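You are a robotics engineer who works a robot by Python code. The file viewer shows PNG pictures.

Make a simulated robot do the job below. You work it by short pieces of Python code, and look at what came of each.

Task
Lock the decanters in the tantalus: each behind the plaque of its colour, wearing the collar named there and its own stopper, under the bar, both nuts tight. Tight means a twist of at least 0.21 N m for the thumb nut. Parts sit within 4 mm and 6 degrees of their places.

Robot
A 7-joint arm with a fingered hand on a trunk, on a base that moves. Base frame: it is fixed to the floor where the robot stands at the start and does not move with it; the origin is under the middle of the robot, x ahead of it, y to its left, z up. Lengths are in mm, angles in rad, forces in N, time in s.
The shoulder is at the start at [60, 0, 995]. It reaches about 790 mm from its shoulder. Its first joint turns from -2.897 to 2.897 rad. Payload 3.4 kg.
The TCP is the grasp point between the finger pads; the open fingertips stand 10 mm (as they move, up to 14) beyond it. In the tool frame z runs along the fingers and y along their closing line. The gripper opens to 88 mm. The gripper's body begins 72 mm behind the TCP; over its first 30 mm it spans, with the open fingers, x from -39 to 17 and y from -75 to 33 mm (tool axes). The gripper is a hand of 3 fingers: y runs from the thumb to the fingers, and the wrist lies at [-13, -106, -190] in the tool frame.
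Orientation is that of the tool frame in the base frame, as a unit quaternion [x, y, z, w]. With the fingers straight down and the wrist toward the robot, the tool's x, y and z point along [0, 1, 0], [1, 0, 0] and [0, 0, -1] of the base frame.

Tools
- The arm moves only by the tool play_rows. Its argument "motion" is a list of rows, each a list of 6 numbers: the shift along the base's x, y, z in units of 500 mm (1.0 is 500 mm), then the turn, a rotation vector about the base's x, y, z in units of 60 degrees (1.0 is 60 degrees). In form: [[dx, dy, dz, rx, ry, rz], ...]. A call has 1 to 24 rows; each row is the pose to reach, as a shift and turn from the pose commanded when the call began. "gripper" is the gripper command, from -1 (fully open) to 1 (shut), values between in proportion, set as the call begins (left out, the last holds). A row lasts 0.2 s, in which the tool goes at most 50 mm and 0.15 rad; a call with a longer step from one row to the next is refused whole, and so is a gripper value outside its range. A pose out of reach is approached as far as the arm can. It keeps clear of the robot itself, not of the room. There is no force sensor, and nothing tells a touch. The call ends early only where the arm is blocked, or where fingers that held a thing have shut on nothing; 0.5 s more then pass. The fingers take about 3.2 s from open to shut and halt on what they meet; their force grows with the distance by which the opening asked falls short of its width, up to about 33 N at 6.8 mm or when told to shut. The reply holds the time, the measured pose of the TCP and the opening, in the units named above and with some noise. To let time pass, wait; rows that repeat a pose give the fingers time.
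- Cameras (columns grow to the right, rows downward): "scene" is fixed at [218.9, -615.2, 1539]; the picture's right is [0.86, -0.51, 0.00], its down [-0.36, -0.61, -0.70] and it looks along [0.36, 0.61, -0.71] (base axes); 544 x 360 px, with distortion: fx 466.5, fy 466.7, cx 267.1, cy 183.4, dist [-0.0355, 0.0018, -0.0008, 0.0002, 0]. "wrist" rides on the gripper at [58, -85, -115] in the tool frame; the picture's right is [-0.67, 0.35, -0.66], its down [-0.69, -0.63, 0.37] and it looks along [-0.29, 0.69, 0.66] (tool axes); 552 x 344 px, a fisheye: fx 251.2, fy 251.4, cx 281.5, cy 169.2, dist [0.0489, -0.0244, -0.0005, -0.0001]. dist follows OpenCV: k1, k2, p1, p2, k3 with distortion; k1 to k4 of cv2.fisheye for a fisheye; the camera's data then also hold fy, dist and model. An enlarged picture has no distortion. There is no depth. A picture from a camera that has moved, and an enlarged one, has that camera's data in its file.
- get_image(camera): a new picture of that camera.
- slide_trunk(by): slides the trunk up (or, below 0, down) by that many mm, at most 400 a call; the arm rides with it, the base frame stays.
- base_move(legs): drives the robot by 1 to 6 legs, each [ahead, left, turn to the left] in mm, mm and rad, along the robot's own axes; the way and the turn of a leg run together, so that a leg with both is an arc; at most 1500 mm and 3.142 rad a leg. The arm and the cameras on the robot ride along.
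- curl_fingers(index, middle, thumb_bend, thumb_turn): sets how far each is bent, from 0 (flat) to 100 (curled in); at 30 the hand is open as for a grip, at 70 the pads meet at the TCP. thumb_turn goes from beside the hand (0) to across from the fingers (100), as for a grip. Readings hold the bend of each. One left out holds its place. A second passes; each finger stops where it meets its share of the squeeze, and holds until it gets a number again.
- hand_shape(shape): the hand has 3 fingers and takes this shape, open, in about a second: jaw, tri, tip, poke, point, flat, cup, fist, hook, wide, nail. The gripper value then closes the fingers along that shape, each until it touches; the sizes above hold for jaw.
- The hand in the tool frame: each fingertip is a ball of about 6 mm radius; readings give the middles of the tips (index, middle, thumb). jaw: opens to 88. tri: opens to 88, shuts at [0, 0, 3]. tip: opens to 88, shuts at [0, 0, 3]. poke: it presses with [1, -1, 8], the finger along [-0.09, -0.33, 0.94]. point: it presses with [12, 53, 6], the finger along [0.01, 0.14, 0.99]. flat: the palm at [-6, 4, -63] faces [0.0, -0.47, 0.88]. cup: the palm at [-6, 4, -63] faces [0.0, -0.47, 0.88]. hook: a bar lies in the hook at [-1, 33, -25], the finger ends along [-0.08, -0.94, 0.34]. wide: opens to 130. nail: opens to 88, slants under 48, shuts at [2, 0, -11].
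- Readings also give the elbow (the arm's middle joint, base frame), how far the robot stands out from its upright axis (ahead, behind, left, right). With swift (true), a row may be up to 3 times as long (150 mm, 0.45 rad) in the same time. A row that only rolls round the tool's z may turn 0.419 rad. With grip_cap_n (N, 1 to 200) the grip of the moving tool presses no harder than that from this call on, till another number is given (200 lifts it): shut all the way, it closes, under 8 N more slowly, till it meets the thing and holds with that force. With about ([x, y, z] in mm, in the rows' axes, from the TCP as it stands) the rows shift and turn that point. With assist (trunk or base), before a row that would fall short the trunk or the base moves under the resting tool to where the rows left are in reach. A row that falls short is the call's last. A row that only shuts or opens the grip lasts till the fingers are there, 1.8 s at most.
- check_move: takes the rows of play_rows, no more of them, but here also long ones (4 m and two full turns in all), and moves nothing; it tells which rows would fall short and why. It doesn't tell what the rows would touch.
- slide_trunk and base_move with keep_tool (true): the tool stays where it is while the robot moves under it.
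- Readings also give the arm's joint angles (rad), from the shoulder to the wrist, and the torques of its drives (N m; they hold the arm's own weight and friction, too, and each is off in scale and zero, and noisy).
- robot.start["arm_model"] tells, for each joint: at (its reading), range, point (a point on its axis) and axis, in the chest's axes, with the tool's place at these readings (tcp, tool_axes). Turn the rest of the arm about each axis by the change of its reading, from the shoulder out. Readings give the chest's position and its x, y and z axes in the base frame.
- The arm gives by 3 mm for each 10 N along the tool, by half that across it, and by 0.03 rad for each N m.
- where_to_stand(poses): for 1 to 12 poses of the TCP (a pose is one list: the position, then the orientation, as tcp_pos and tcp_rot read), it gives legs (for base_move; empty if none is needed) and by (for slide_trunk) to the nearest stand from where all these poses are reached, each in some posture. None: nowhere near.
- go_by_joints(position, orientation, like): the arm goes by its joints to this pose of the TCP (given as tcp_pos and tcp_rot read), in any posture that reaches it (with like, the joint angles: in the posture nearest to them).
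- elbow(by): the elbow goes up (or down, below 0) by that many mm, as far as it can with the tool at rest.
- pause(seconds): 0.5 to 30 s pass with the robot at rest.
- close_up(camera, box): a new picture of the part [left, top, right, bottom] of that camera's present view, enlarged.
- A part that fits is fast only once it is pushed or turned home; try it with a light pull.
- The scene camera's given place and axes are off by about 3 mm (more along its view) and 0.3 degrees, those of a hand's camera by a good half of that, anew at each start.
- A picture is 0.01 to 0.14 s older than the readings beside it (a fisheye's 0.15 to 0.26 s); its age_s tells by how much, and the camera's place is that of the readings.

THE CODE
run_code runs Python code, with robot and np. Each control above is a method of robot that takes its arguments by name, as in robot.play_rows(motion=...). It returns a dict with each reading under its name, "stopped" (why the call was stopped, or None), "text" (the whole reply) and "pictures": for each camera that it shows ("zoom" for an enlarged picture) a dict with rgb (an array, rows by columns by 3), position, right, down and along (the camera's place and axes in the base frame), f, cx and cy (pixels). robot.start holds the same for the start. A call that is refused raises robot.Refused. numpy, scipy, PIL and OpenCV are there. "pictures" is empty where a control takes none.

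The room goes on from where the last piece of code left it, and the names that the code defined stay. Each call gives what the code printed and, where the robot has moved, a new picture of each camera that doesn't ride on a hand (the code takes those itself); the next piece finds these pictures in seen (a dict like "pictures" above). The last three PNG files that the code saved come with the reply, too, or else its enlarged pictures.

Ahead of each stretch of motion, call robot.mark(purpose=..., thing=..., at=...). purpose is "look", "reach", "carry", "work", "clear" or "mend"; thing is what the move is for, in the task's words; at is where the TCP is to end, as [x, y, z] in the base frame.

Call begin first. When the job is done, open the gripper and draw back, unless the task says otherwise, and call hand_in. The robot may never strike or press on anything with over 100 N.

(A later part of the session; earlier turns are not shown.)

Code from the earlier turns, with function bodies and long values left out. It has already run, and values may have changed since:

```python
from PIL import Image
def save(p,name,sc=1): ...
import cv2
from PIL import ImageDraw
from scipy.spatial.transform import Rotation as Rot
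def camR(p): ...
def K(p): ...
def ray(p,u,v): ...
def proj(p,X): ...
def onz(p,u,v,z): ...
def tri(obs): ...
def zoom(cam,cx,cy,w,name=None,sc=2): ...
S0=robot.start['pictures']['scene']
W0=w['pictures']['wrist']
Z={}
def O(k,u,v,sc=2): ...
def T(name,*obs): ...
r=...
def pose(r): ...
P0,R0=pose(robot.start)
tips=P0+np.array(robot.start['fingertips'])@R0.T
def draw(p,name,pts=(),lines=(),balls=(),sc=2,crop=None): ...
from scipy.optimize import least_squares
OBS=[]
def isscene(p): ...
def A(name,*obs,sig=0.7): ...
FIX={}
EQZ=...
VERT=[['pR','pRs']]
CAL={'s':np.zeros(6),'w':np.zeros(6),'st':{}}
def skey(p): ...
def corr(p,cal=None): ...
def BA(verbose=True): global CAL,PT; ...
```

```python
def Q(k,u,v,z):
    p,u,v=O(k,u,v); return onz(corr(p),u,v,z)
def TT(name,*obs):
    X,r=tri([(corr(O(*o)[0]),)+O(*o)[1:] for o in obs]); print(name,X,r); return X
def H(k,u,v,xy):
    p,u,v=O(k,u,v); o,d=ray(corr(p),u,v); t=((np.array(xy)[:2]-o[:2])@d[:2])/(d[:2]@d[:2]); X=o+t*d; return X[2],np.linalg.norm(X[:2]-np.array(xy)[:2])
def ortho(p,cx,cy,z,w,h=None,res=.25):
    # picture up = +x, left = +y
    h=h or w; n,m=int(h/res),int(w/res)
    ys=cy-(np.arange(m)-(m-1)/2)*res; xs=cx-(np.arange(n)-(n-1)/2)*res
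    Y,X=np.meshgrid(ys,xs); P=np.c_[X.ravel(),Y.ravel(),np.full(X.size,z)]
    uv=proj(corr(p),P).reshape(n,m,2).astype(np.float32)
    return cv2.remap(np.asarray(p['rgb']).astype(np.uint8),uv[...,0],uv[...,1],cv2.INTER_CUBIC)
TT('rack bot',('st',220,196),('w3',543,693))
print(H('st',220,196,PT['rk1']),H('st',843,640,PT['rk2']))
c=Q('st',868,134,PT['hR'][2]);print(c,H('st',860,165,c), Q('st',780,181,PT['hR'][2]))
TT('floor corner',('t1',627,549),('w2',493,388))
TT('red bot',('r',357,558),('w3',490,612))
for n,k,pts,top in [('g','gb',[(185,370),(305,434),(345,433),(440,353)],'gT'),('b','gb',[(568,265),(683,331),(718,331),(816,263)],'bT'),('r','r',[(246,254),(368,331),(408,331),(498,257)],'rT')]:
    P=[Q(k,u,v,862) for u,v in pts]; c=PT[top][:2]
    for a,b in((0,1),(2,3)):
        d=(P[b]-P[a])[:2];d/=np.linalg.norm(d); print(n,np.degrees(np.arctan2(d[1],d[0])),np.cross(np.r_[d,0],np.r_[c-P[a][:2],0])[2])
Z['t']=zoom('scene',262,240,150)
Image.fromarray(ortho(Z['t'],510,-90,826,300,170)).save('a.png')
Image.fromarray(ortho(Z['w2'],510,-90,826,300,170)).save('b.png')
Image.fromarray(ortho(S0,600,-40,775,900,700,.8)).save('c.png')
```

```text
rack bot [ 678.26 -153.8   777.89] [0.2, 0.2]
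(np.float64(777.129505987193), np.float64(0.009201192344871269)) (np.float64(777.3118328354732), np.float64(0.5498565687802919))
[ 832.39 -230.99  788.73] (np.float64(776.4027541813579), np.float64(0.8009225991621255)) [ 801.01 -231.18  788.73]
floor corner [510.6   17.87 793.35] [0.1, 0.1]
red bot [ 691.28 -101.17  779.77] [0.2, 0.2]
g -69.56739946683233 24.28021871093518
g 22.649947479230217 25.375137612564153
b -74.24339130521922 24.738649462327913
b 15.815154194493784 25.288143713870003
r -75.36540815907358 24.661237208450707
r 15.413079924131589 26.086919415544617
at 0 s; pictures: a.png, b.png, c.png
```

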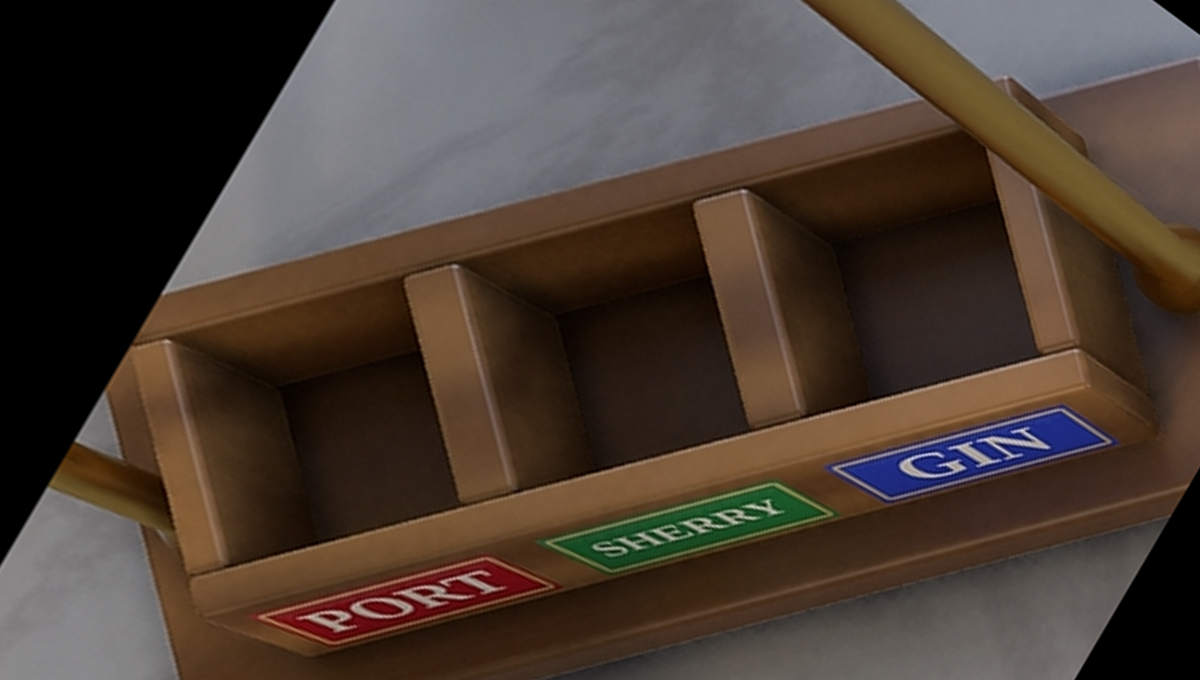

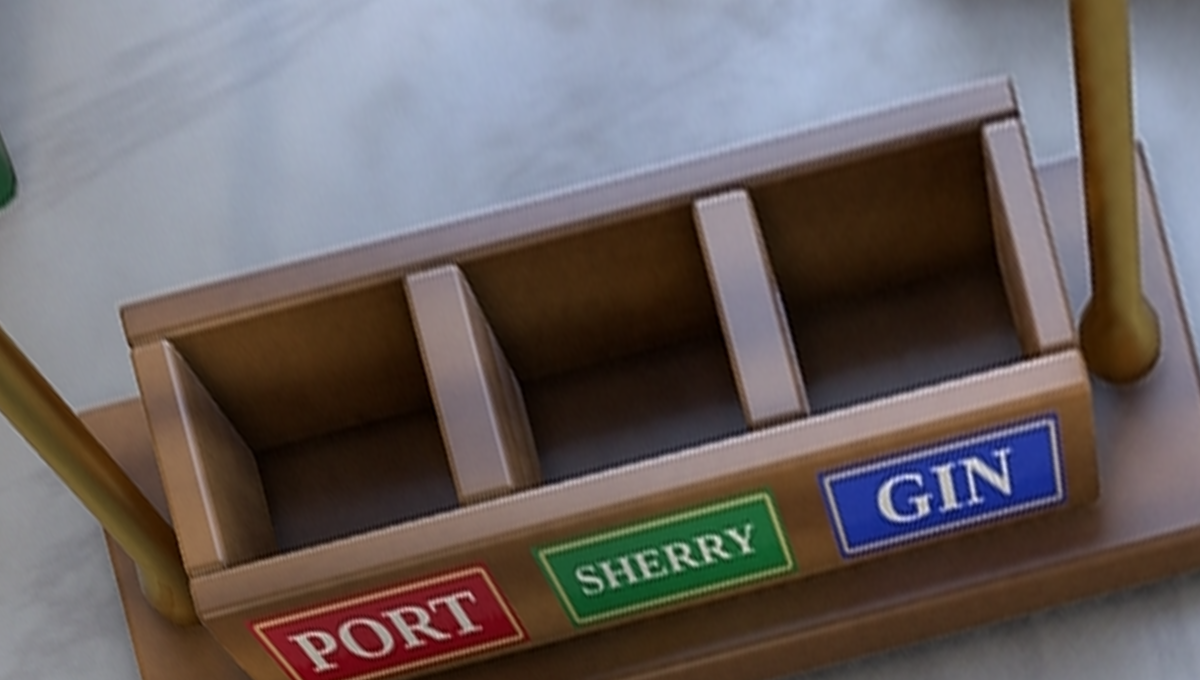

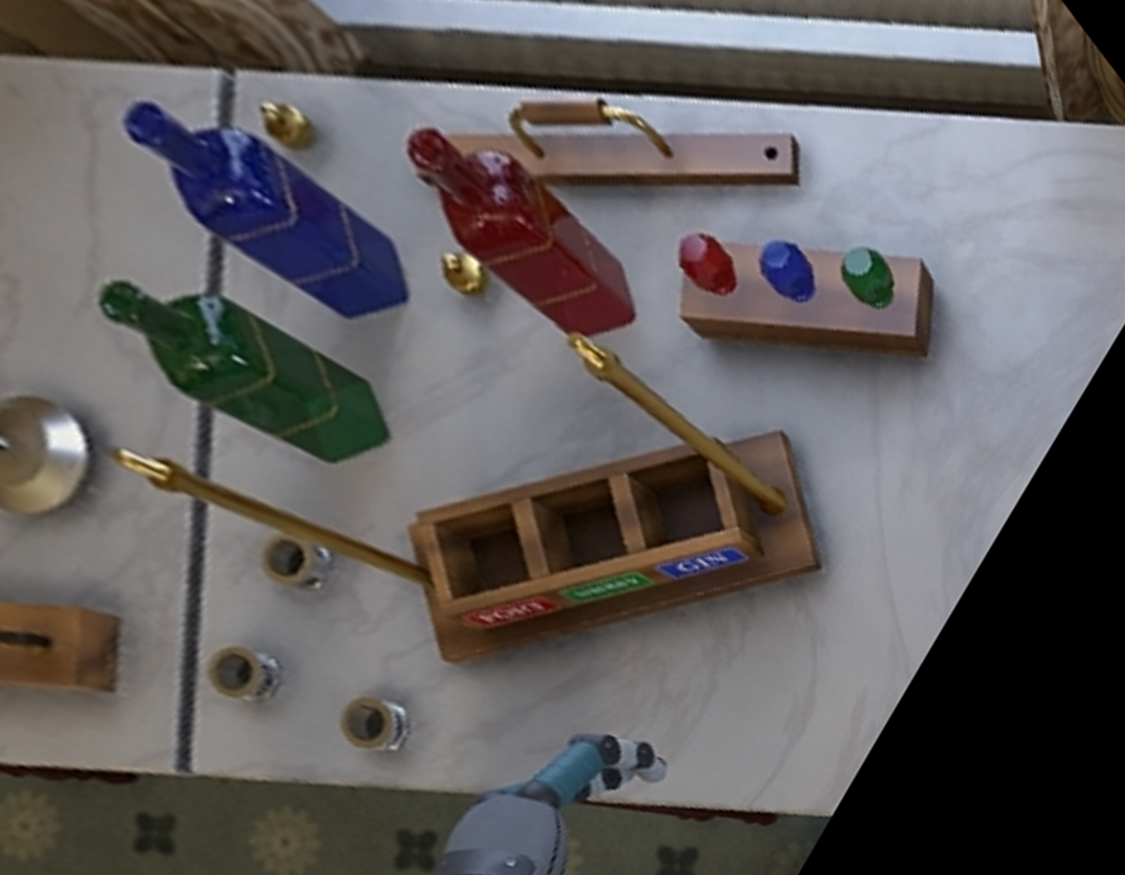

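```python
RD=np.array([[0,1,0],[1,0,0],[0,0,-1.]]).T
def Rt(yaw,tilt=0):
    # yaw about base z (deg); tilt>0: fingers lean forward (wrist goes back/down)
    return Rot.from_euler('z',yaw,degrees=True).as_matrix()@Rot.from_euler('y',-tilt,degrees=True).as_matrix()@RD
def PQ(p,R): return [float(x) for x in list(p)+list(Rot.from_matrix(R).as_quat())]
n2=Q('gb',891,226,PT['n1'][2]);print(n2)
cands={'red':([711,-68,910],15),'green':([613,130,910],21),'blue':([727,114,910],15),'pock':([509,-90,925],14.5),'cS':([370,103,785],0),'cP':([410,207,785],0),'sg':([697,-306,825],0),'bar':([817,-84,835],0),'n1':([723,27,788],0),'n2':([n2[0],n2[1],788],10),'pL':([476,37,1010],0),'pR':([542,-218,1010],0)}
for k,(p,y) in cands.items():
    print(k,robot.where_to_stand(poses=[PQ(p,Rt(y))])['text'])
print(robot.where_to_stand(poses=[PQ(p,Rt(y)) for p,y in cands.values()])['text'])
zoom('scene',100,290,210,'a.png');zoom('wrist',60,200,200,'b.png')
```

```text
[839.14 165.89 798.65]
red legs: [[150.0, -75.0, 0.0]]
by: 100.0
green legs: [[75.0, 0.0, 0.0]]
by: 0.0
blue legs: [[150.0, -75.0, 0.0]]
by: 100.0
pock legs: []
by: 0.0
cS legs: []
by: 100.0
cP legs: []
by: 0.0
sg legs: [[150.0, -75.0, 0.0]]
by: 100.0
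bar legs: [[225.0, -75.0, 0.0]]
by: 100.0
n1 legs: [[150.0, -75.0, 0.0]]
by: 100.0
n2 legs: [[300.0, -75.0, 0.0]]
by: -200.0
pL legs: []
by: 0.0
pR legs: []
by: 100.0
legs: None
by: None
at 0 s; pictures: scene, a.png, b.png
```

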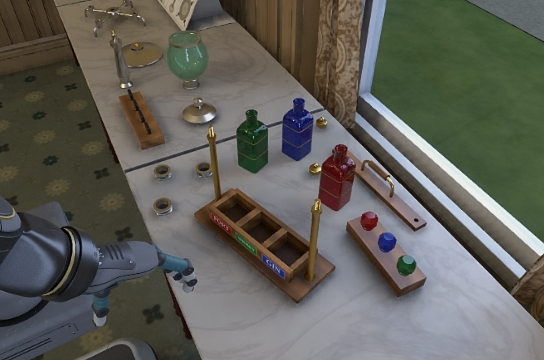

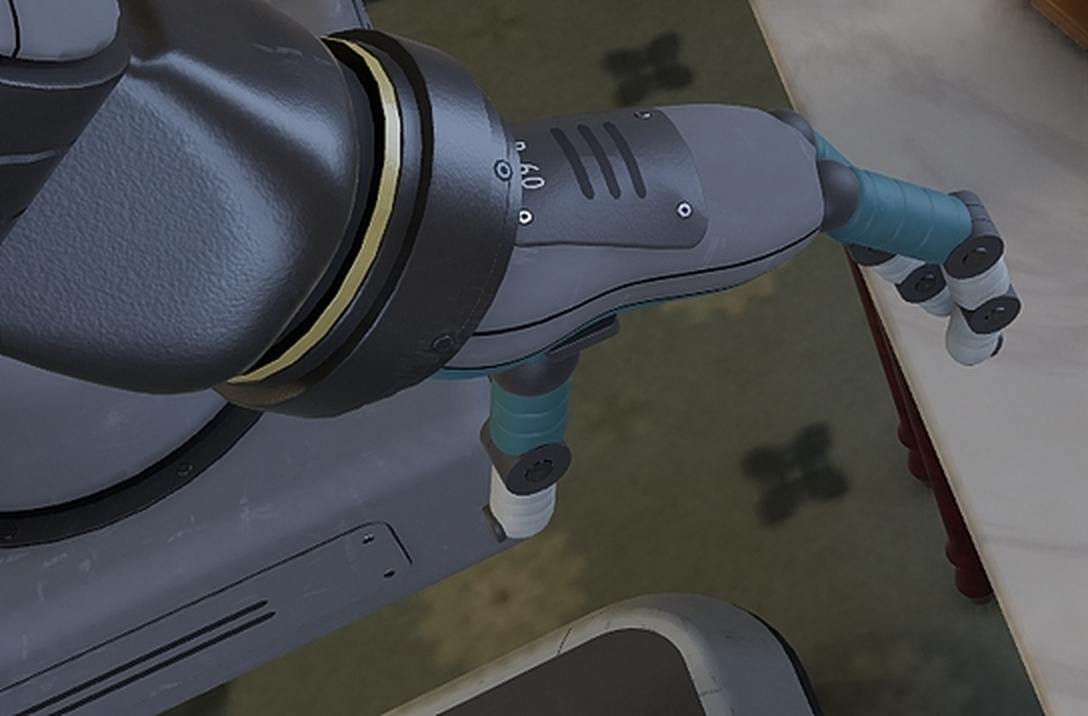

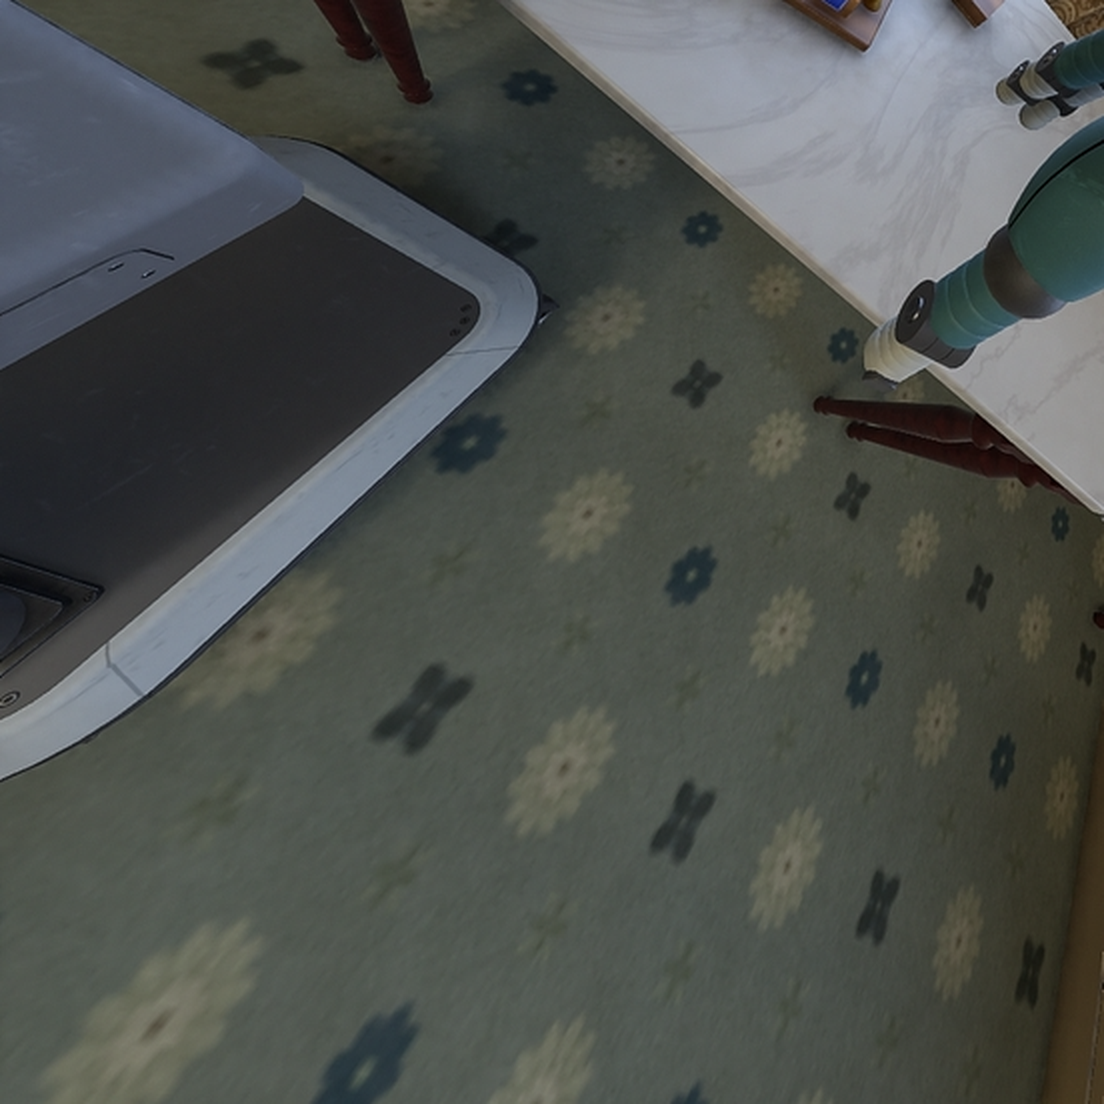

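```python
Z['sh']=zoom('scene',100,290,210);Z['wsh']=zoom('wrist',60,200,200)
Z['sh2']=zoom('scene',70,225,140,'a.png'); Z['wsh2']=zoom('wrist',25,170,60,'b.png')
for u,v in [(380,628),(500,566),(530,545),(368,20)]:
    print((u,v),[Q('sh',u,v,z) for z in (600,650,700,750)])
for u,v in [(304,195),(5,367),(250,135),(15,2)]:
    print('w',(u,v),[Q('wsh',u,v,z) for z in (600,650,700,750)])
print('legs',Q('wsh',418,98,0),Q('wsh',360,55,0),Q('wsh',818,405,0),Q('sh',975,595,0))
print('base',[Q('wsh',u,v,200) for u,v in [(330,150),(510,255),(490,375),(150,690)]])
print('edge',Q('sh',750,0,777),Q('sh',1040,712,777),Q('wsh',510,0,777),Q('wsh',1100,510,777))
print(robot.start['arm_model'])
```

```text
(380, 628) [array([ 88.47,  -1.84, 600.  ]), array([ 95.47, -34.29, 650.  ]), array([102.46, -66.73, 700.  ]), array([109.46, -99.18, 750.  ])]
(500, 566) [array([139.98,   0.37, 600.  ]), array([144.24, -32.19, 650.  ]), array([148.49, -64.76, 700.  ]), array([152.75, -97.33, 750.  ])]
(530, 545) [array([153.91,   3.48, 600.  ]), array([157.43, -29.25, 650.  ]), array([160.95, -61.98, 700.  ]), array([164.47, -94.71, 750.  ])]
(368, 20) [array([165.78, 340.62, 600.  ]), array([168.66, 289.97, 650.  ]), array([171.55, 239.33, 700.  ]), array([174.44, 188.69, 750.  ])]
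w (304, 195) [array([174.55, -42.54, 600.  ]), array([173.  , -59.37, 650.  ]), array([171.46, -76.2 , 700.  ]), array([169.91, -93.04, 750.  ])]
w (5, 367) [array([ 51.32, -45.58, 600.  ]), array([ 60.15, -62.15, 650.  ]), array([ 68.99, -78.73, 700.  ]), array([ 77.82, -95.31, 750.  ])]
w (250, 135) [array([188.12,  10.5 , 600.  ]), array([185.43, -10.8 , 650.  ]), array([182.73, -32.11, 700.  ]), array([180.04, -53.41, 750.  ])]
w (15, 2) [array([185.82, 141.69, 600.  ]), array([183.33, 109.34, 650.  ]), array([180.83,  76.98, 700.  ]), array([178.33,  44.63, 750.  ])]
legs [373.17 207.04   0.  ] [377.95 307.36   0.  ] [ 313.45 -726.45    0.  ] [368.7  201.08  -0.  ]
base [array([236.69, 124.24, 200.  ]), array([ 240.84, -111.51,  200.  ]), array([ 124.18, -213.69,  200.  ]), array([-156.04, -212.31,  200.  ])]
edge [319.65  89.37 777.  ] [ 295.79 -258.43  777.  ] [309.9  -56.04 777.  ] [ 265.47 -751.93  777.  ]
{'at': [1.07879, -0.10175, -0.24086, 1.74236, 0.61383, 1.36031, -1.41005], 'range': [[-2.86234, 2.86234], [-1.46608, 2.05949], [-2.56563, 2.56563], [0.03491, 2.56563], [-2.86234, 2.86234], [-2.00713, 2.00713], [-3.00197, 3.00197]], 'point': [[60.7, -0.1, -153.2], [60.8, -0.1, 0.3], [57.1, 6.8, 78.0], [56.9, -9.9, 262.7], [81.7, -108.5, 289.6], [134.6, -312.4, 274.2], [176.7, -312.4, 218.2]], 'axis': [[-0.0008, 0.0001, -1.0], [0.8814, 0.4723, -0.0006], [-0.0472, 0.0893, 0.9949], [0.9681, 0.2495, 0.0235], [0.2506, -0.9653, -0.0731], [0.7888, 0.1598, 0.5935], [0.6012, 0.0002, -0.7991]], 'slides': [False, False, False, False, False, False, False], 'tcp': [240.4, -299.7, 84.3], 'tool_axes': [[0.0001, 1.0, 0.0003], [1.0, -0.0001, -0.0008], [-0.0008, 0.0003, -1.0]]}
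at 0 s; pictures: a.png, b.png
```

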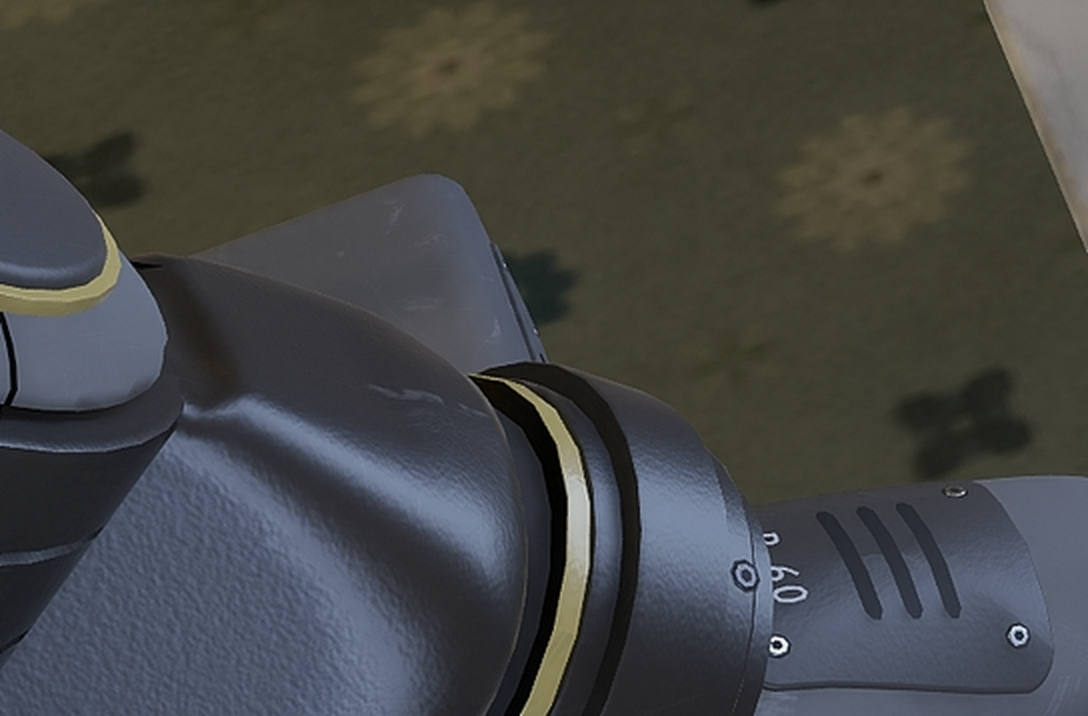

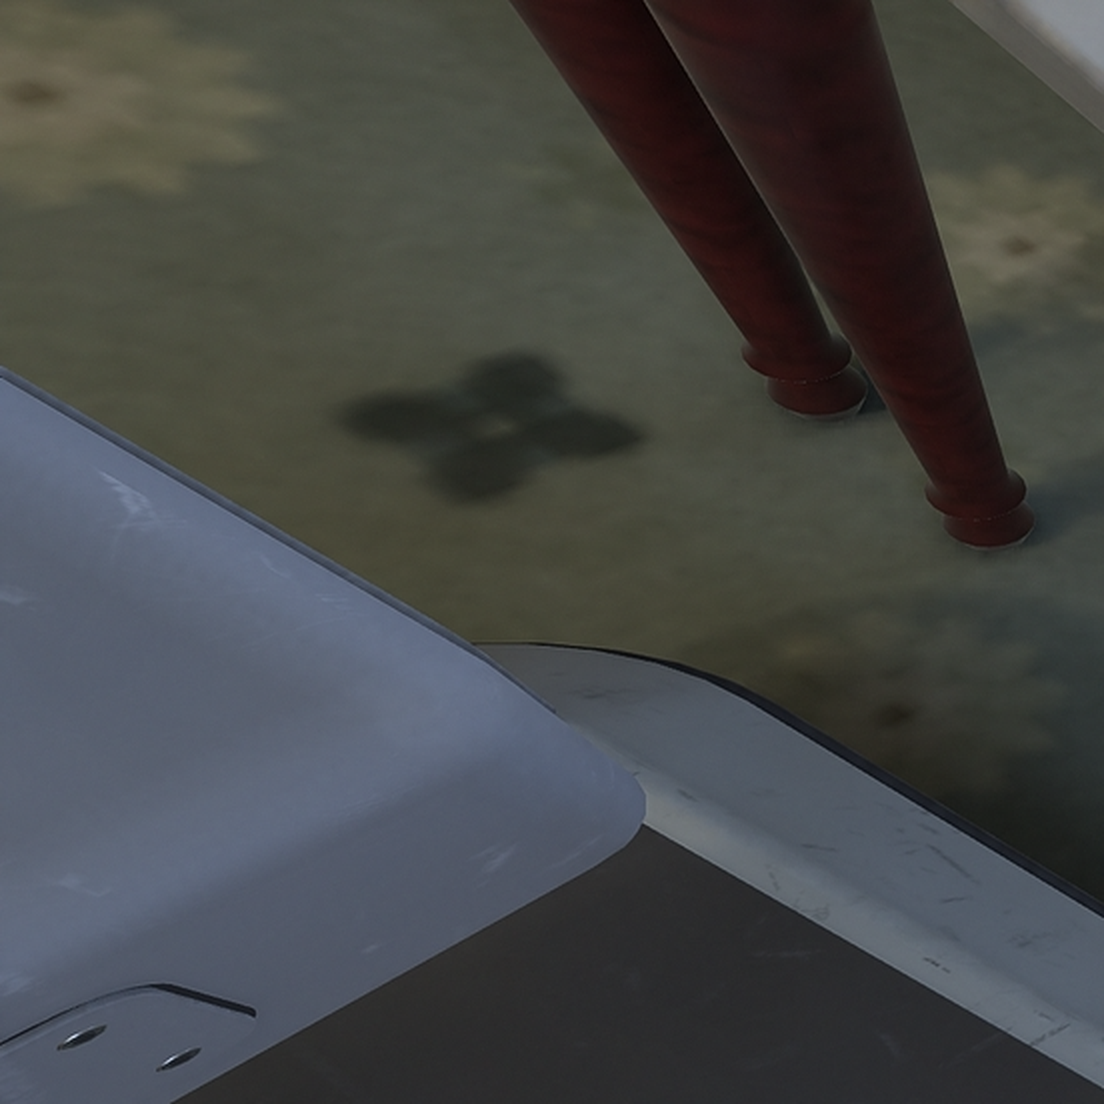

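```python
AM=robot.start['arm_model']; q0=np.array(AM['at']); LIM=np.array(AM['range']); AP=np.array(AM['point']); AX=np.array(AM['axis']);AX/=np.linalg.norm(AX,axis=1)[:,None]
def rod(a,t):
    Kx=np.array([[0,-a[2],a[1]],[a[2],0,-a[0]],[-a[1],a[0],0]]);return np.eye(3)+np.sin(t)*Kx+(1-np.cos(t))*Kx@Kx
def fk(q):
    R=np.eye(3);t=np.zeros(3);ps=[];ax=[]
    for i in range(7):
        ps.append(R@AP[i]+t);ax.append(R@AX[i])
        Ri=rod(AX[i],q[i]-q0[i]); t=R@(AP[i]-Ri@AP[i])+t; R=R@Ri
    return R@np.array(AM['tcp'])+t,R@np.array(AM['tool_axes']).T,np.array(ps),np.array(ax)
def ik(p,R,q,it=60):
    q=np.array(q,float)
    for k in range(it):
        t,Rc,ps,ax=fk(q); e=np.r_[(p-t)/300,Rot.from_matrix(R@Rc.T).as_rotvec()]
        J=np.r_[np.cross(ax,t-ps).T/300,ax.T]; Ji=J.T@np.linalg.inv(J@J.T+2e-3*np.eye(6))
        u=(q-LIM.mean(1))/((LIM[:,1]-LIM[:,0])/2); g=-0.25*u**7
        dq=Ji@e+((np.eye(7)-Ji@J)@g if k<it-12 else 0); dq*=min(1,.3/(np.abs(dq).max()+1e-9)); q=np.clip(q+dq,LIM[:,0],LIM[:,1])
    t,Rc,ps,ax=fk(q); return q,np.linalg.norm(p-t)+300*np.linalg.norm(Rot.from_matrix(R@Rc.T).as_rotvec()),ps
def tryik(ch,p,R):
    d=np.array(p)-ch+R@np.array([-13,-106,-190]); 
    return ik(np.array(p)-ch,R,[-np.arctan2(d[1],d[0]),0.3,0,1.4,0,0.8,0])
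print(fk([0,0,0,0,0,0,0])[:3]); print(fk([0,.3,0,1.4,0,.8,0])[:3])
for ch in ([130,-80,1096],[150,-80,1096],[180,-80,1096]):
    ch=np.array(ch,float);print(ch)
    for k,(p,y) in list(cands.items())+[('pkR',([490,-18,925],14.5)),('pkB',([528,-163,925],14.5))]:
        q,e,ps=tryik(ch,p,Rt(y)); print('  ',k,q,round(e,1),ps[3]+ch)
```

```text
(array([ 91.07,  12.37, 786.64]), array([[ 0. , -0.8,  0.6],
       [ 1. , -0. , -0. ],
       [ 0. ,  0.6,  0.8]]), array([[  60.7 ,   -0.1 , -153.2 ],
       [  60.8 ,   -0.13,    0.3 ],
       [  60.93,   -0.19,   78.39],
       [  95.29,   -0.24,  260.64],
       [  61.11,   -0.21,  360.1 ],
       [  61.26,   -0.23,  571.31],
       [  61.32,   -0.27,  641.37]]))
(array([588.14,  12.43,  42.19]), array([[ 0.  ,  1.  , -0.01],
       [ 1.  , -0.  ,  0.  ],
       [ 0.  , -0.01, -1.  ]]), array([[  60.7 ,   -0.1 , -153.2 ],
       [  60.8 ,   -0.13,    0.3 ],
       [  84.  ,   -0.19,   74.87],
       [ 170.68,   -0.24,  238.82],
       [ 273.72,   -0.22,  259.89],
       [ 483.15,   -0.23,  232.53],
       [ 525.03,   -0.25,  176.37]]))
[ 130.  -80. 1096.]
   red [ 0.31  0.62  0.3   1.74  0.26  0.2  -0.62] 0.0 [ 363.62 -125.28 1288.79]
   green [-0.58  0.44 -0.14  2.02 -0.14  0.05  0.25] 0.0 [ 311.89   -6.77 1317.48]
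   blue [-0.38  0.73 -0.06  1.51 -0.07  0.25  0.15] 0.0 [ 376.9    -7.82 1266.9 ]
   pock [ 0.05 -0.03 -0.17  2.57  1.63  0.27 -2.03] 25.7 [ 216.75  -87.24 1357.53]
   cS [ 0.09  1.19  0.92  2.57 -2.31  1.48  2.66] 31.0 [ 442.04  -74.37 1172.48]
   cP [-1.97  0.96 -0.76  2.21 -0.56  0.08  2.05] 0.0 [ 125.21  139.11 1225.11]
   sg [ 0.84  1.    0.42  1.46  0.23  0.21 -0.91] 0.0 [ 359.06 -245.81 1211.17]
   bar [ 0.05  1.12  0.02  1.08  0.01  0.3  -0.05] 0.0 [ 439.61  -90.71 1179.64]
   n1 [-0.41  0.99 -0.25  1.58 -0.07 -0.03  0.41] 0.0 [ 410.16    6.33 1211.94]
   n2 [-0.38  1.72 -0.07  0.09 -0.11  0.68  0.3 ] 27.7 [ 426.37    9.93 1023.07]
   pL [-0.37 -0.39  0.14  2.57 -0.6   0.45  0.99] 3.5 [ 125.79 -100.12 1349.95]
   pR [ 0.6  -0.06  0.05  2.27  0.76  0.48 -1.16] 0.0 [ 206.85  -89.1  1358.27]
   pkR [-0.84 -0.18 -0.72  2.57  0.32 -0.06 -0.49] 106.4 [ 193.7  -110.9  1357.09]
   pkB [ 0.66  0.11  0.19  2.43  1.35  0.4  -1.96] 0.0 [ 244.27 -113.44 1351.24]
[ 150.  -80. 1096.]
   red [ 0.36  0.57  0.34  1.84  0.31  0.16 -0.67] 0.0 [ 371.48 -127.85 1298.45]
   green [-0.68  0.39 -0.21  2.1  -0.19  0.02  0.33] 0.0 [ 317.58   -3.97 1323.82]
   blue [-0.42  0.67 -0.08  1.62 -0.08  0.21  0.18] 0.0 [ 384.75   -6.47 1278.73]
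   pock [-0.13 -0.12 -0.37  2.57  1.58  0.25 -2.01] 91.9 [ 212.29  -92.39 1358.62]
   cS [ 0.03  1.24  0.92  2.57 -2.3   1.55  2.72] 46.9 [ 464.34  -61.31 1162.03]
   cP [-2.03  0.95 -0.76  2.24 -0.57  0.1   2.11] 0.0 [ 131.78  132.74 1228.21]
   sg [ 0.9   0.96  0.46  1.56  0.25  0.17 -0.96] 0.0 [ 365.28 -252.35 1220.52]
   bar [ 0.05  1.03  0.03  1.24  0.01  0.22 -0.06] 0.0 [ 451.98  -91.47 1199.58]
   n1 [-0.46  0.95 -0.28  1.68 -0.08 -0.08  0.45] 0.0 [ 421.8    13.06 1221.85]
   n2 [-0.41  1.62 -0.13  0.29 -0.07  0.6   0.33] 6.7 [ 449.69   18.48 1049.65]
   pL [-0.4  -0.48  0.16  2.57 -0.57  0.49  1.  ] 51.5 [ 125.96 -110.7  1342.94]
   pR [ 0.58 -0.12 -0.    2.34  0.78  0.5  -1.21] 0.0 [ 212.32  -81.28 1358.9 ]
   pkR [-0.45 -0.29 -0.33  2.57  0.35 -0.02 -0.49] 186.2 [ 176.92 -109.2  1355.09]
   pkB [ 0.59  0.06  0.08  2.5   1.38  0.43 -2.01] 0.0 [ 252.79 -104.88 1354.35]
[ 180.  -80. 1096.]
   red [ 0.45  0.49  0.42  1.98  0.39  0.1  -0.77] 0.0 [ 382.79 -132.61 1310.88]
   green [-0.89  0.34 -0.38  2.21 -0.28 -0.02  0.48] 0.0 [ 324.26    1.46 1331.55]
   blue [-0.48  0.59 -0.12  1.77 -0.12  0.15  0.25] 0.0 [ 396.     -4.14 1294.05]
   pock [-0.2  -0.37 -0.49  2.57  1.06  0.18 -1.57] 207.8 [ 180.57 -108.86 1350.29]
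   cS [-0.07  1.29  0.93  2.57 -2.26  1.64  2.82] 60.9 [ 494.13  -34.31 1148.1 ]
   cP [-2.12  0.92 -0.73  2.27 -0.58  0.15  2.19] 0.0 [ 144.5   121.92 1233.62]
   sg [ 1.01  0.91  0.52  1.69  0.31  0.12 -1.07] 0.0 [ 373.77 -261.36 1232.04]
   bar [ 0.06  0.93  0.03  1.44  0.02  0.13 -0.06] 0.0 [ 470.05  -92.65 1223.78]
   n1 [-0.54  0.89 -0.33  1.82 -0.09 -0.16  0.5 ] 0.0 [ 438.48   24.23 1234.12]
   n2 [-0.48  1.36 -0.17  0.79 -0.07  0.37  0.38] 0.0 [ 475.33   36.17 1117.26]
   pL [-0.49 -0.64  0.16  2.57 -0.52  0.58  1.01] 120.4 [ 125.74 -135.69 1325.73]
   pR [ 0.58 -0.22 -0.07  2.43  0.78  0.53 -1.26] 0.0 [ 220.04  -69.29 1357.87]
   pkR [-0.14 -0.86  0.02  2.57  0.23  0.31 -0.3 ] 392.9 [  68.13 -103.99 1292.71]
   pkB [ 0.51 -0.03 -0.07  2.57  1.37  0.47 -2.06] 26.5 [ 262.79  -94.96 1357.57]
at 0 s; pictures: none, as the robot has not moved
```

```python
W6=np.array(AM['tool_axes'])@(AP[5]-np.array(AM['tcp'])); print(W6)
def wd(ch,p,R): return np.linalg.norm(np.array(p)+R@W6-np.array(ch)-AP[1])
for j4 in (0.4,0.6,0.8,1.0,2.3,2.4,2.5,2.565): print(j4,np.linalg.norm(fk([0,0,0,j4,0,0,0])[2][5]-AP[1]))
c2=dict(cands);c2.update({'pkR':([490,-18,925],14.5),'pkRup':([490,-18,980],14.5),'pkB':([528,-163,925],14.5),'cG':([499,166,785],10),'barp':([509,-90,1040],14.5)})
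for ch in ([40,0,996],[60,0,996],[70,-20,996],[70,30,996],[70,0,950],[90,0,930],[100,0,900]):
    print(ch,{k:int(wd(ch,p,Rt(y))) for k,(p,y) in c2.items()})
def row(p,R,p0,R0): return [float(x) for x in np.r_[(np.array(p)-p0)/500,Rot.from_matrix(R@R0.T).as_rotvec()/np.radians(60)]]
for x in (640,660,680,700,720,740,760):
    print(x,int(wd([0,0,996],[x,-68,910],Rt(15))),robot.check_move(motion=[row([550,-150,1080],Rt(10),P0,R0),row([x,-68,910],Rt(15),P0,R0)])['text'])
for x in (490,450,430,410,390):
    print(x,int(wd([0,0,996],[x,-18,925],Rt(15))),robot.check_move(motion=[row([550,-150,1080],Rt(10),P0,R0),row([x,-18,925],Rt(15),P0,R0)])['text'])
```

```text
[ -12.65 -105.95 -189.82]
0.4 573.3356780447865
0.6 565.9624757712375
0.8 552.979928738389
1.0 534.5210633065834
2.3 299.36676897213727
2.4 274.83387348095823
2.5 249.71416876848429
2.565 233.11667086789282
[40, 0, 996] {'red': 532, 'green': 437, 'blue': 542, 'pock': 354, 'cS': 187, 'cP': 282, 'sg': 584, 'bar': 618, 'n1': 516, 'n2': 650, 'pL': 338, 'pR': 454, 'pkR': 318, 'pkRup': 342, 'pkB': 402, 'cG': 326, 'barp': 407}
[60, 0, 996] {'red': 513, 'green': 418, 'blue': 522, 'pock': 337, 'cS': 170, 'cP': 268, 'sg': 568, 'bar': 598, 'n1': 496, 'n2': 631, 'pL': 322, 'pR': 440, 'pkR': 300, 'pkRup': 325, 'pkB': 386, 'cG': 308, 'barp': 393}
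[70, -20, 996] {'red': 499, 'green': 413, 'blue': 516, 'pock': 321, 'cS': 174, 'cP': 276, 'sg': 548, 'bar': 585, 'n1': 487, 'n2': 625, 'pL': 317, 'pR': 423, 'pkR': 287, 'pkRup': 314, 'pkB': 368, 'cG': 308, 'barp': 379}
[70, 30, 996] {'red': 511, 'green': 404, 'blue': 509, 'pock': 341, 'cS': 147, 'cP': 239, 'sg': 577, 'bar': 594, 'n1': 486, 'n2': 615, 'pL': 314, 'pR': 449, 'pkR': 298, 'pkRup': 324, 'pkB': 395, 'cG': 286, 'barp': 396}
[70, 0, 950] {'red': 515, 'green': 423, 'blue': 524, 'pock': 348, 'cS': 162, 'cP': 261, 'sg': 563, 'bar': 592, 'n1': 487, 'n2': 621, 'pL': 346, 'pR': 456, 'pkR': 312, 'pkRup': 344, 'pkB': 395, 'cG': 299, 'barp': 415}
[90, 0, 930] {'red': 502, 'green': 412, 'blue': 511, 'pock': 342, 'cS': 151, 'cP': 251, 'sg': 549, 'bar': 576, 'n1': 468, 'n2': 603, 'pL': 348, 'pR': 455, 'pkR': 307, 'pkRup': 343, 'pkB': 389, 'cG': 284, 'barp': 416}
[100, 0, 900] {'red': 504, 'green': 417, 'blue': 513, 'pock': 352, 'cS': 156, 'cP': 252, 'sg': 547, 'bar': 572, 'n1': 463, 'n2': 596, 'pL': 366, 'pR': 467, 'pkR': 319, 'pkRup': 358, 'pkB': 398, 'cG': 282, 'barp': 432}
640 502 every row is in reach
fingertips at the last pose, as now bent (base frame): [[687.0, -50.0, 909.0], [691.0, -64.0, 908.0], [592.0, -81.0, 910.0]]
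660 521 every row is in reach
fingertips at the last pose, as now bent (base frame): [[707.0, -50.0, 909.0], [711.0, -64.0, 908.0], [612.0, -81.0, 910.0]]
680 541 every row is in reach
fingertips at the last pose, as now bent (base frame): [[727.0, -50.0, 909.0], [731.0, -64.0, 908.0], [632.0, -81.0, 910.0]]
700 560 every row is in reach
fingertips at the last pose, as now bent (base frame): [[747.0, -50.0, 909.0], [751.0, -64.0, 908.0], [652.0, -81.0, 910.0]]
720 579 would fall short: row 2 (row 2: the arm is stretched; short by 13.0 mm and 0.0 rad; the last pose is in reach with the trunk moved by 50.0 mm; with assist the robot looks for a place from which the rows are in reach)
fingertips at the last pose, as now bent (base frame): [[767.0, -50.0, 909.0], [771.0, -64.0, 908.0], [672.0, -81.0, 910.0]]
740 599 would fall short: row 2 (row 2: the arm is stretched; short by 49.0 mm and 0.017 rad; no clear posture reaches the last pose from here; it does with the base 100.0 mm ahead and 0.0 to the left; it does with the tool turned by [0.14, -0.506, 0.0] rad about the base axes; with assist the robot looks for a place from which the rows are in reach)
fingertips at the last pose, as now bent (base frame): [[787.0, -50.0, 909.0], [791.0, -64.0, 908.0], [692.0, -81.0, 910.0]]
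760 618 would fall short: row 2 (row 2: the arm is stretched; short by 84.0 mm and 0.035 rad; no clear posture reaches the last pose from here; it does with the base 100.0 mm ahead and 0.0 to the left; it does with the tool turned by [-0.262, -0.454, 0.0] rad about the base axes; with assist the robot looks for a place from which the rows are in reach)
fingertips at the last pose, as now bent (base frame): [[807.0, -50.0, 909.0], [811.0, -64.0, 908.0], [712.0, -81.0, 910.0]]
490 355 every row is in reach
fingertips at the last pose, as now bent (base frame): [[537.0, 0.0, 924.0], [541.0, -14.0, 923.0], [442.0, -31.0, 925.0]]
450 318 every row is in reach
fingertips at the last pose, as now bent (base frame): [[497.0, 0.0, 924.0], [501.0, -14.0, 923.0], [402.0, -31.0, 925.0]]
430 300 every row is in reach
fingertips at the last pose, as now bent (base frame): [[477.0, 0.0, 924.0], [481.0, -14.0, 923.0], [382.0, -31.0, 925.0]]
410 282 every row is in reach
fingertips at the last pose, as now bent (base frame): [[457.0, 0.0, 924.0], [461.0, -14.0, 923.0], [362.0, -31.0, 925.0]]
390 265 every row is in reach
fingertips at the last pose, as now bent (base frame): [[437.0, 0.0, 924.0], [441.0, -14.0, 923.0], [342.0, -31.0, 925.0]]
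at 0 s; pictures: scene
```

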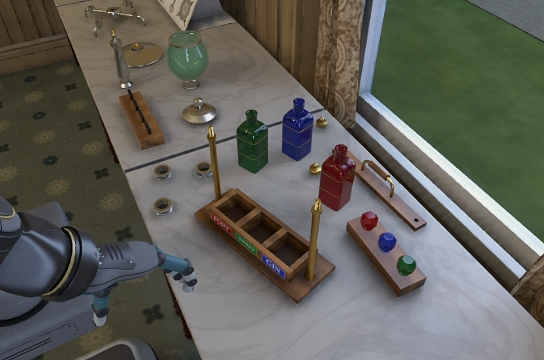

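```python
def circ(c,r,R=np.eye(3)):
    t=np.linspace(0,2*np.pi,48); return np.array(c)+np.c_[r*np.cos(t),r*np.sin(t),0*t]@R.T
def Rz(a): return Rot.from_euler('z',a,degrees=True).as_matrix()
def rsq(c,a,r,yaw,R=None):
    P=[]
    for k,(sx,sy) in enumerate([(1,1),(-1,1),(-1,-1),(1,-1)]):
        for t in np.linspace(0,np.pi/2,6)+k*np.pi/2: P.append([sx*(a-r)+r*np.cos(t),sy*(a-r)+r*np.sin(t),0])
    P.append(P[0]); return np.array(c)+np.array(P)@(Rz(yaw) if R is None else R).T
def decw(top,yaw,R=None):
    R=Rz(yaw) if R is None else R; z=R[:,2]; top=np.array(top)
    return [circ(top,14,R),circ(top,9,R),circ(top-36*z,13,R),rsq(top-148.5*z,27,6,0,R),rsq(top-105*z,27,6,0,R),rsq(top-60*z,27,6,0,R)]
draw(corr(Z['gb']),'a.png',lines=decw(PT['gT'],21.5)+decw(PT['bT'],15.8))
draw(corr(Z['r']),'b.png',lines=decw(PT['rT'],15))
draw(corr(Z['w3']),'c.png',lines=decw(PT['rT'],15)+decw(PT['gT'],21.5)+decw(PT['bT'],15.8),sc=3,crop=(0,0,1000,950))
```

```text
at 0 s; pictures: a.png, b.png, c.png
```

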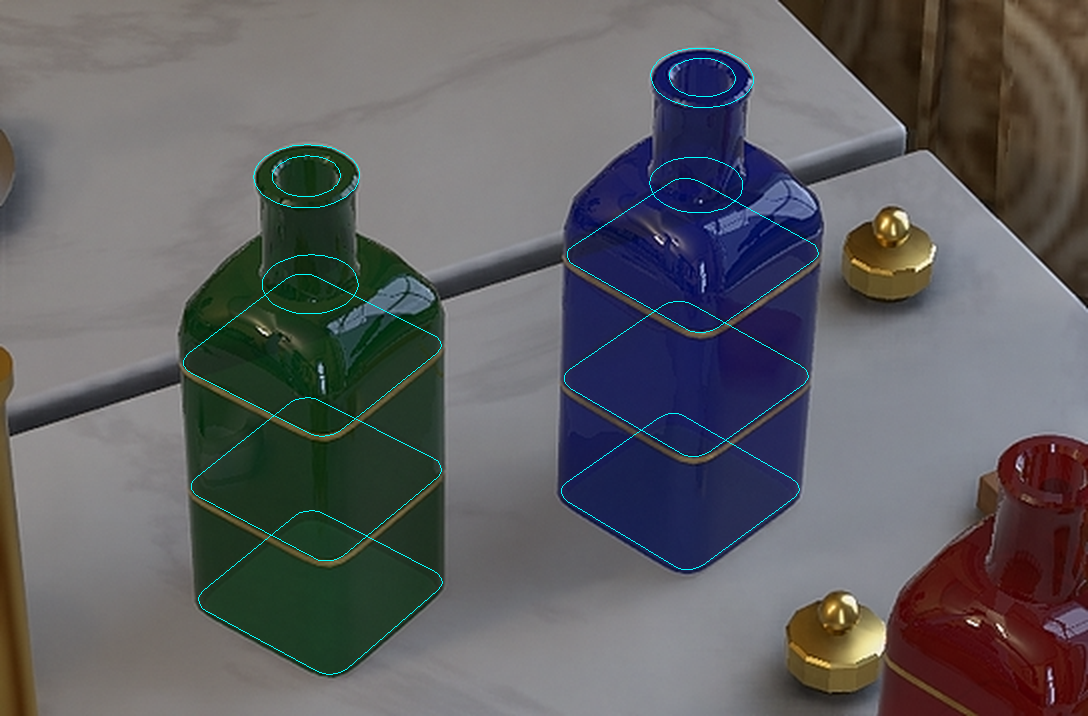

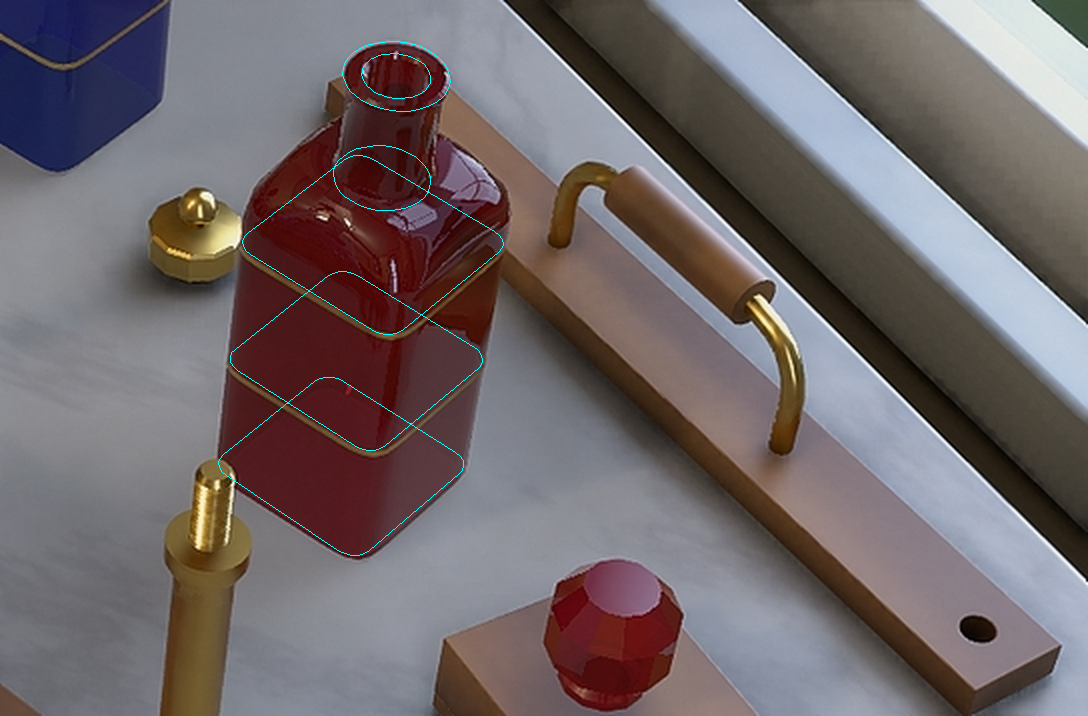

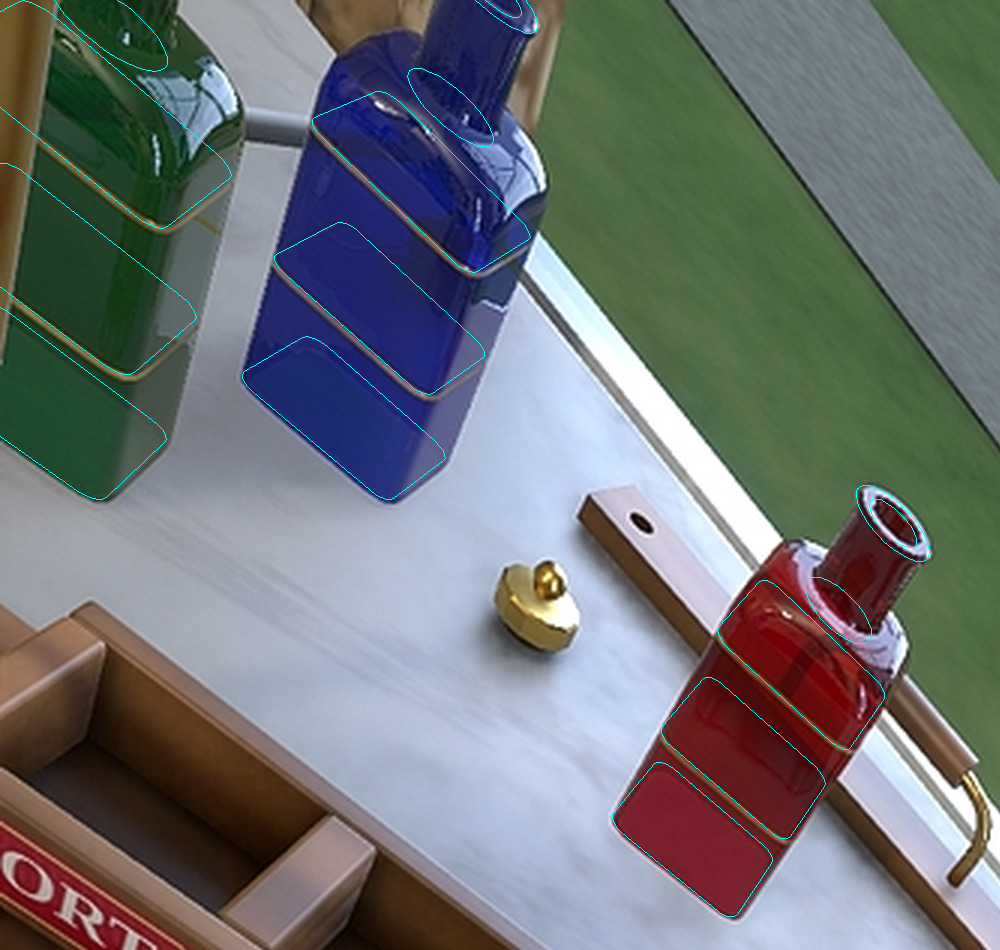

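```python
ST={'p':P0.copy(),'R':R0.copy(),'r':robot.start}
LOG=[]
def ypr(R):
    v=Rot.from_matrix(R@RD.T).as_euler('ZYX',degrees=True); return v
def rep(r,full=False):
    p,R=pose(r); ST['r']=r; LOG.append(r)
    print('t',r['time'],'p',p,'err',p-ST['p'],'ypr',ypr(R),'w',r['width'],'stop',r['stopped'],'q',r['joint angles'],'chest',r['chest position'])
    if full or r['stopped']: print(r['text'])
def sync(r):
    ST['p'],ST['R']=pose(r); rep(r)
def plan(wps,v=42,w=0.13,blend=30,vend=8,acc=14,start=None):
    P=[ST['p'] if start is None else start[0]];Rs=[ST['R'] if start is None else start[1]]
    for p,R in wps: P.append(np.array(p,float));Rs.append(Rs[-1] if R is None else R)
    X=np.array([np.r_[p,Rot.from_matrix(R@Rs[0].T).as_rotvec()] for p,R in zip(P,Rs)])
    D=[X[0]]
    for i in range(1,len(X)-1):
        la=np.linalg.norm((X[i]-X[i-1])[:3])+1e-6;lb=np.linalg.norm((X[i+1]-X[i])[:3])+1e-6
        b=blend[i-1] if hasattr(blend,'__len__') else blend
        a=X[i]+(X[i-1]-X[i])*min(.5 if i>1 else .9,b/la);c=X[i]+(X[i+1]-X[i])*min(.5 if i<len(X)-2 else .9,b/lb)
        for t in np.linspace(0,1,15): D.append((1-t)**2*a+2*t*(1-t)*X[i]+t*t*c)
    D.append(X[-1]);D=np.array(D);d=np.diff(D,axis=0)
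    s=np.r_[0,np.cumsum(np.maximum(np.linalg.norm(d[:,:3],axis=1),np.linalg.norm(d[:,3:],axis=1)*v/w)+1e-9)]
    for n in range(1,300):
        k=np.arange(n); st=np.minimum(v,np.minimum(acc*(k+1),vend+acc*(n-1-k)))
        if st.sum()>=s[-1]: break
    ss=np.cumsum(st)*s[-1]/st.sum()
    Y=np.array([np.interp(ss,s,D[:,j]) for j in range(6)]).T
    return [(y[:3],Rot.from_rotvec(y[3:]).as_matrix()@Rs[0]) for y in Y]
def play(ps,g=None,cap=None,full=False,**kw):
    for i in range(0,len(ps),24):
        c=ps[i:i+24]; a=dict(motion=[row(p,R,ST['p'],ST['R']) for p,R in c],**kw)
        if i==0 and g is not None: a['gripper']=float(g)
        if i==0 and cap is not None: a['grip_cap_n']=cap
        r=robot.play_rows(**a); ST['p'],ST['R']=np.array(c[-1][0],float),c[-1][1]; rep(r,full)
        if r['stopped']: raise RuntimeError('stopped')
    return r
def chk(ps):
    idx=np.unique(np.linspace(0,len(ps)-1,min(24,len(ps))).round().astype(int))
    t=robot.check_move(motion=[row(*ps[i],ST['p'],ST['R']) for i in idx])['text'].split('\n')[0]
    return t
def go(wps,g=None,cap=None,full=False,**kw):
    ps=plan(wps,**kw); t=chk(ps)
    if 'every row is in reach' not in t: raise RuntimeError(t)
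    return play(ps,g,cap,full)
def G(wmm): return 1-2*wmm/88
def mark(purpose,thing,at): robot.mark(purpose=purpose,thing=thing,at=[float(x) for x in at])
mark('reach','red decanter',[309,-380,1079])
r=robot.base_move(legs=[[70,-80,0]]); sync(r); print(r['text'])
```

```text
t 1.3 p [ 306.3 -378.8 1080.2] err [0. 0. 0.] ypr [ 0.   -0.16  0.  ] w 87.7 stop None q [1.079, -0.101, -0.241, 1.742, 0.614, 1.361, -1.412] chest [68.2, -77.9, 995.4]
time: 1.3
tcp_pos: [306.3, -378.8, 1080.2]
tcp_rot: [0.707, 0.707, 0.001, 0.001]
width: 87.7
shape: jaw
bend: [30.0, 30.0, 30.0, 97.0]
fingertips: [[4.5, 48.9, 2.1], [-9.3, 50.3, 2.9], [-0.2, -50.3, 2.2]]
joint angles: [1.079, -0.101, -0.241, 1.742, 0.614, 1.361, -1.412]
joint torques: [-0.05, -4.16, 0.22, -3.92, 0.42, -0.03, 0.05]
elbow: [124.7, -88.0, 1257.0]
trunk travel left (down, up): [-468.0, 122.0]
robot x, y, heading: [66.5, -81.3, -0.003]
stands out: [302.0, 280.0, 277.0, 352.0]
chest position: [68.2, -77.9, 995.4]
chest axes: [[1.0, 0.0, 0.0012], [0.0, 1.0, -0.0007], [-0.0012, 0.0007, 1.0]]
at 1 s; pictures: scene
```

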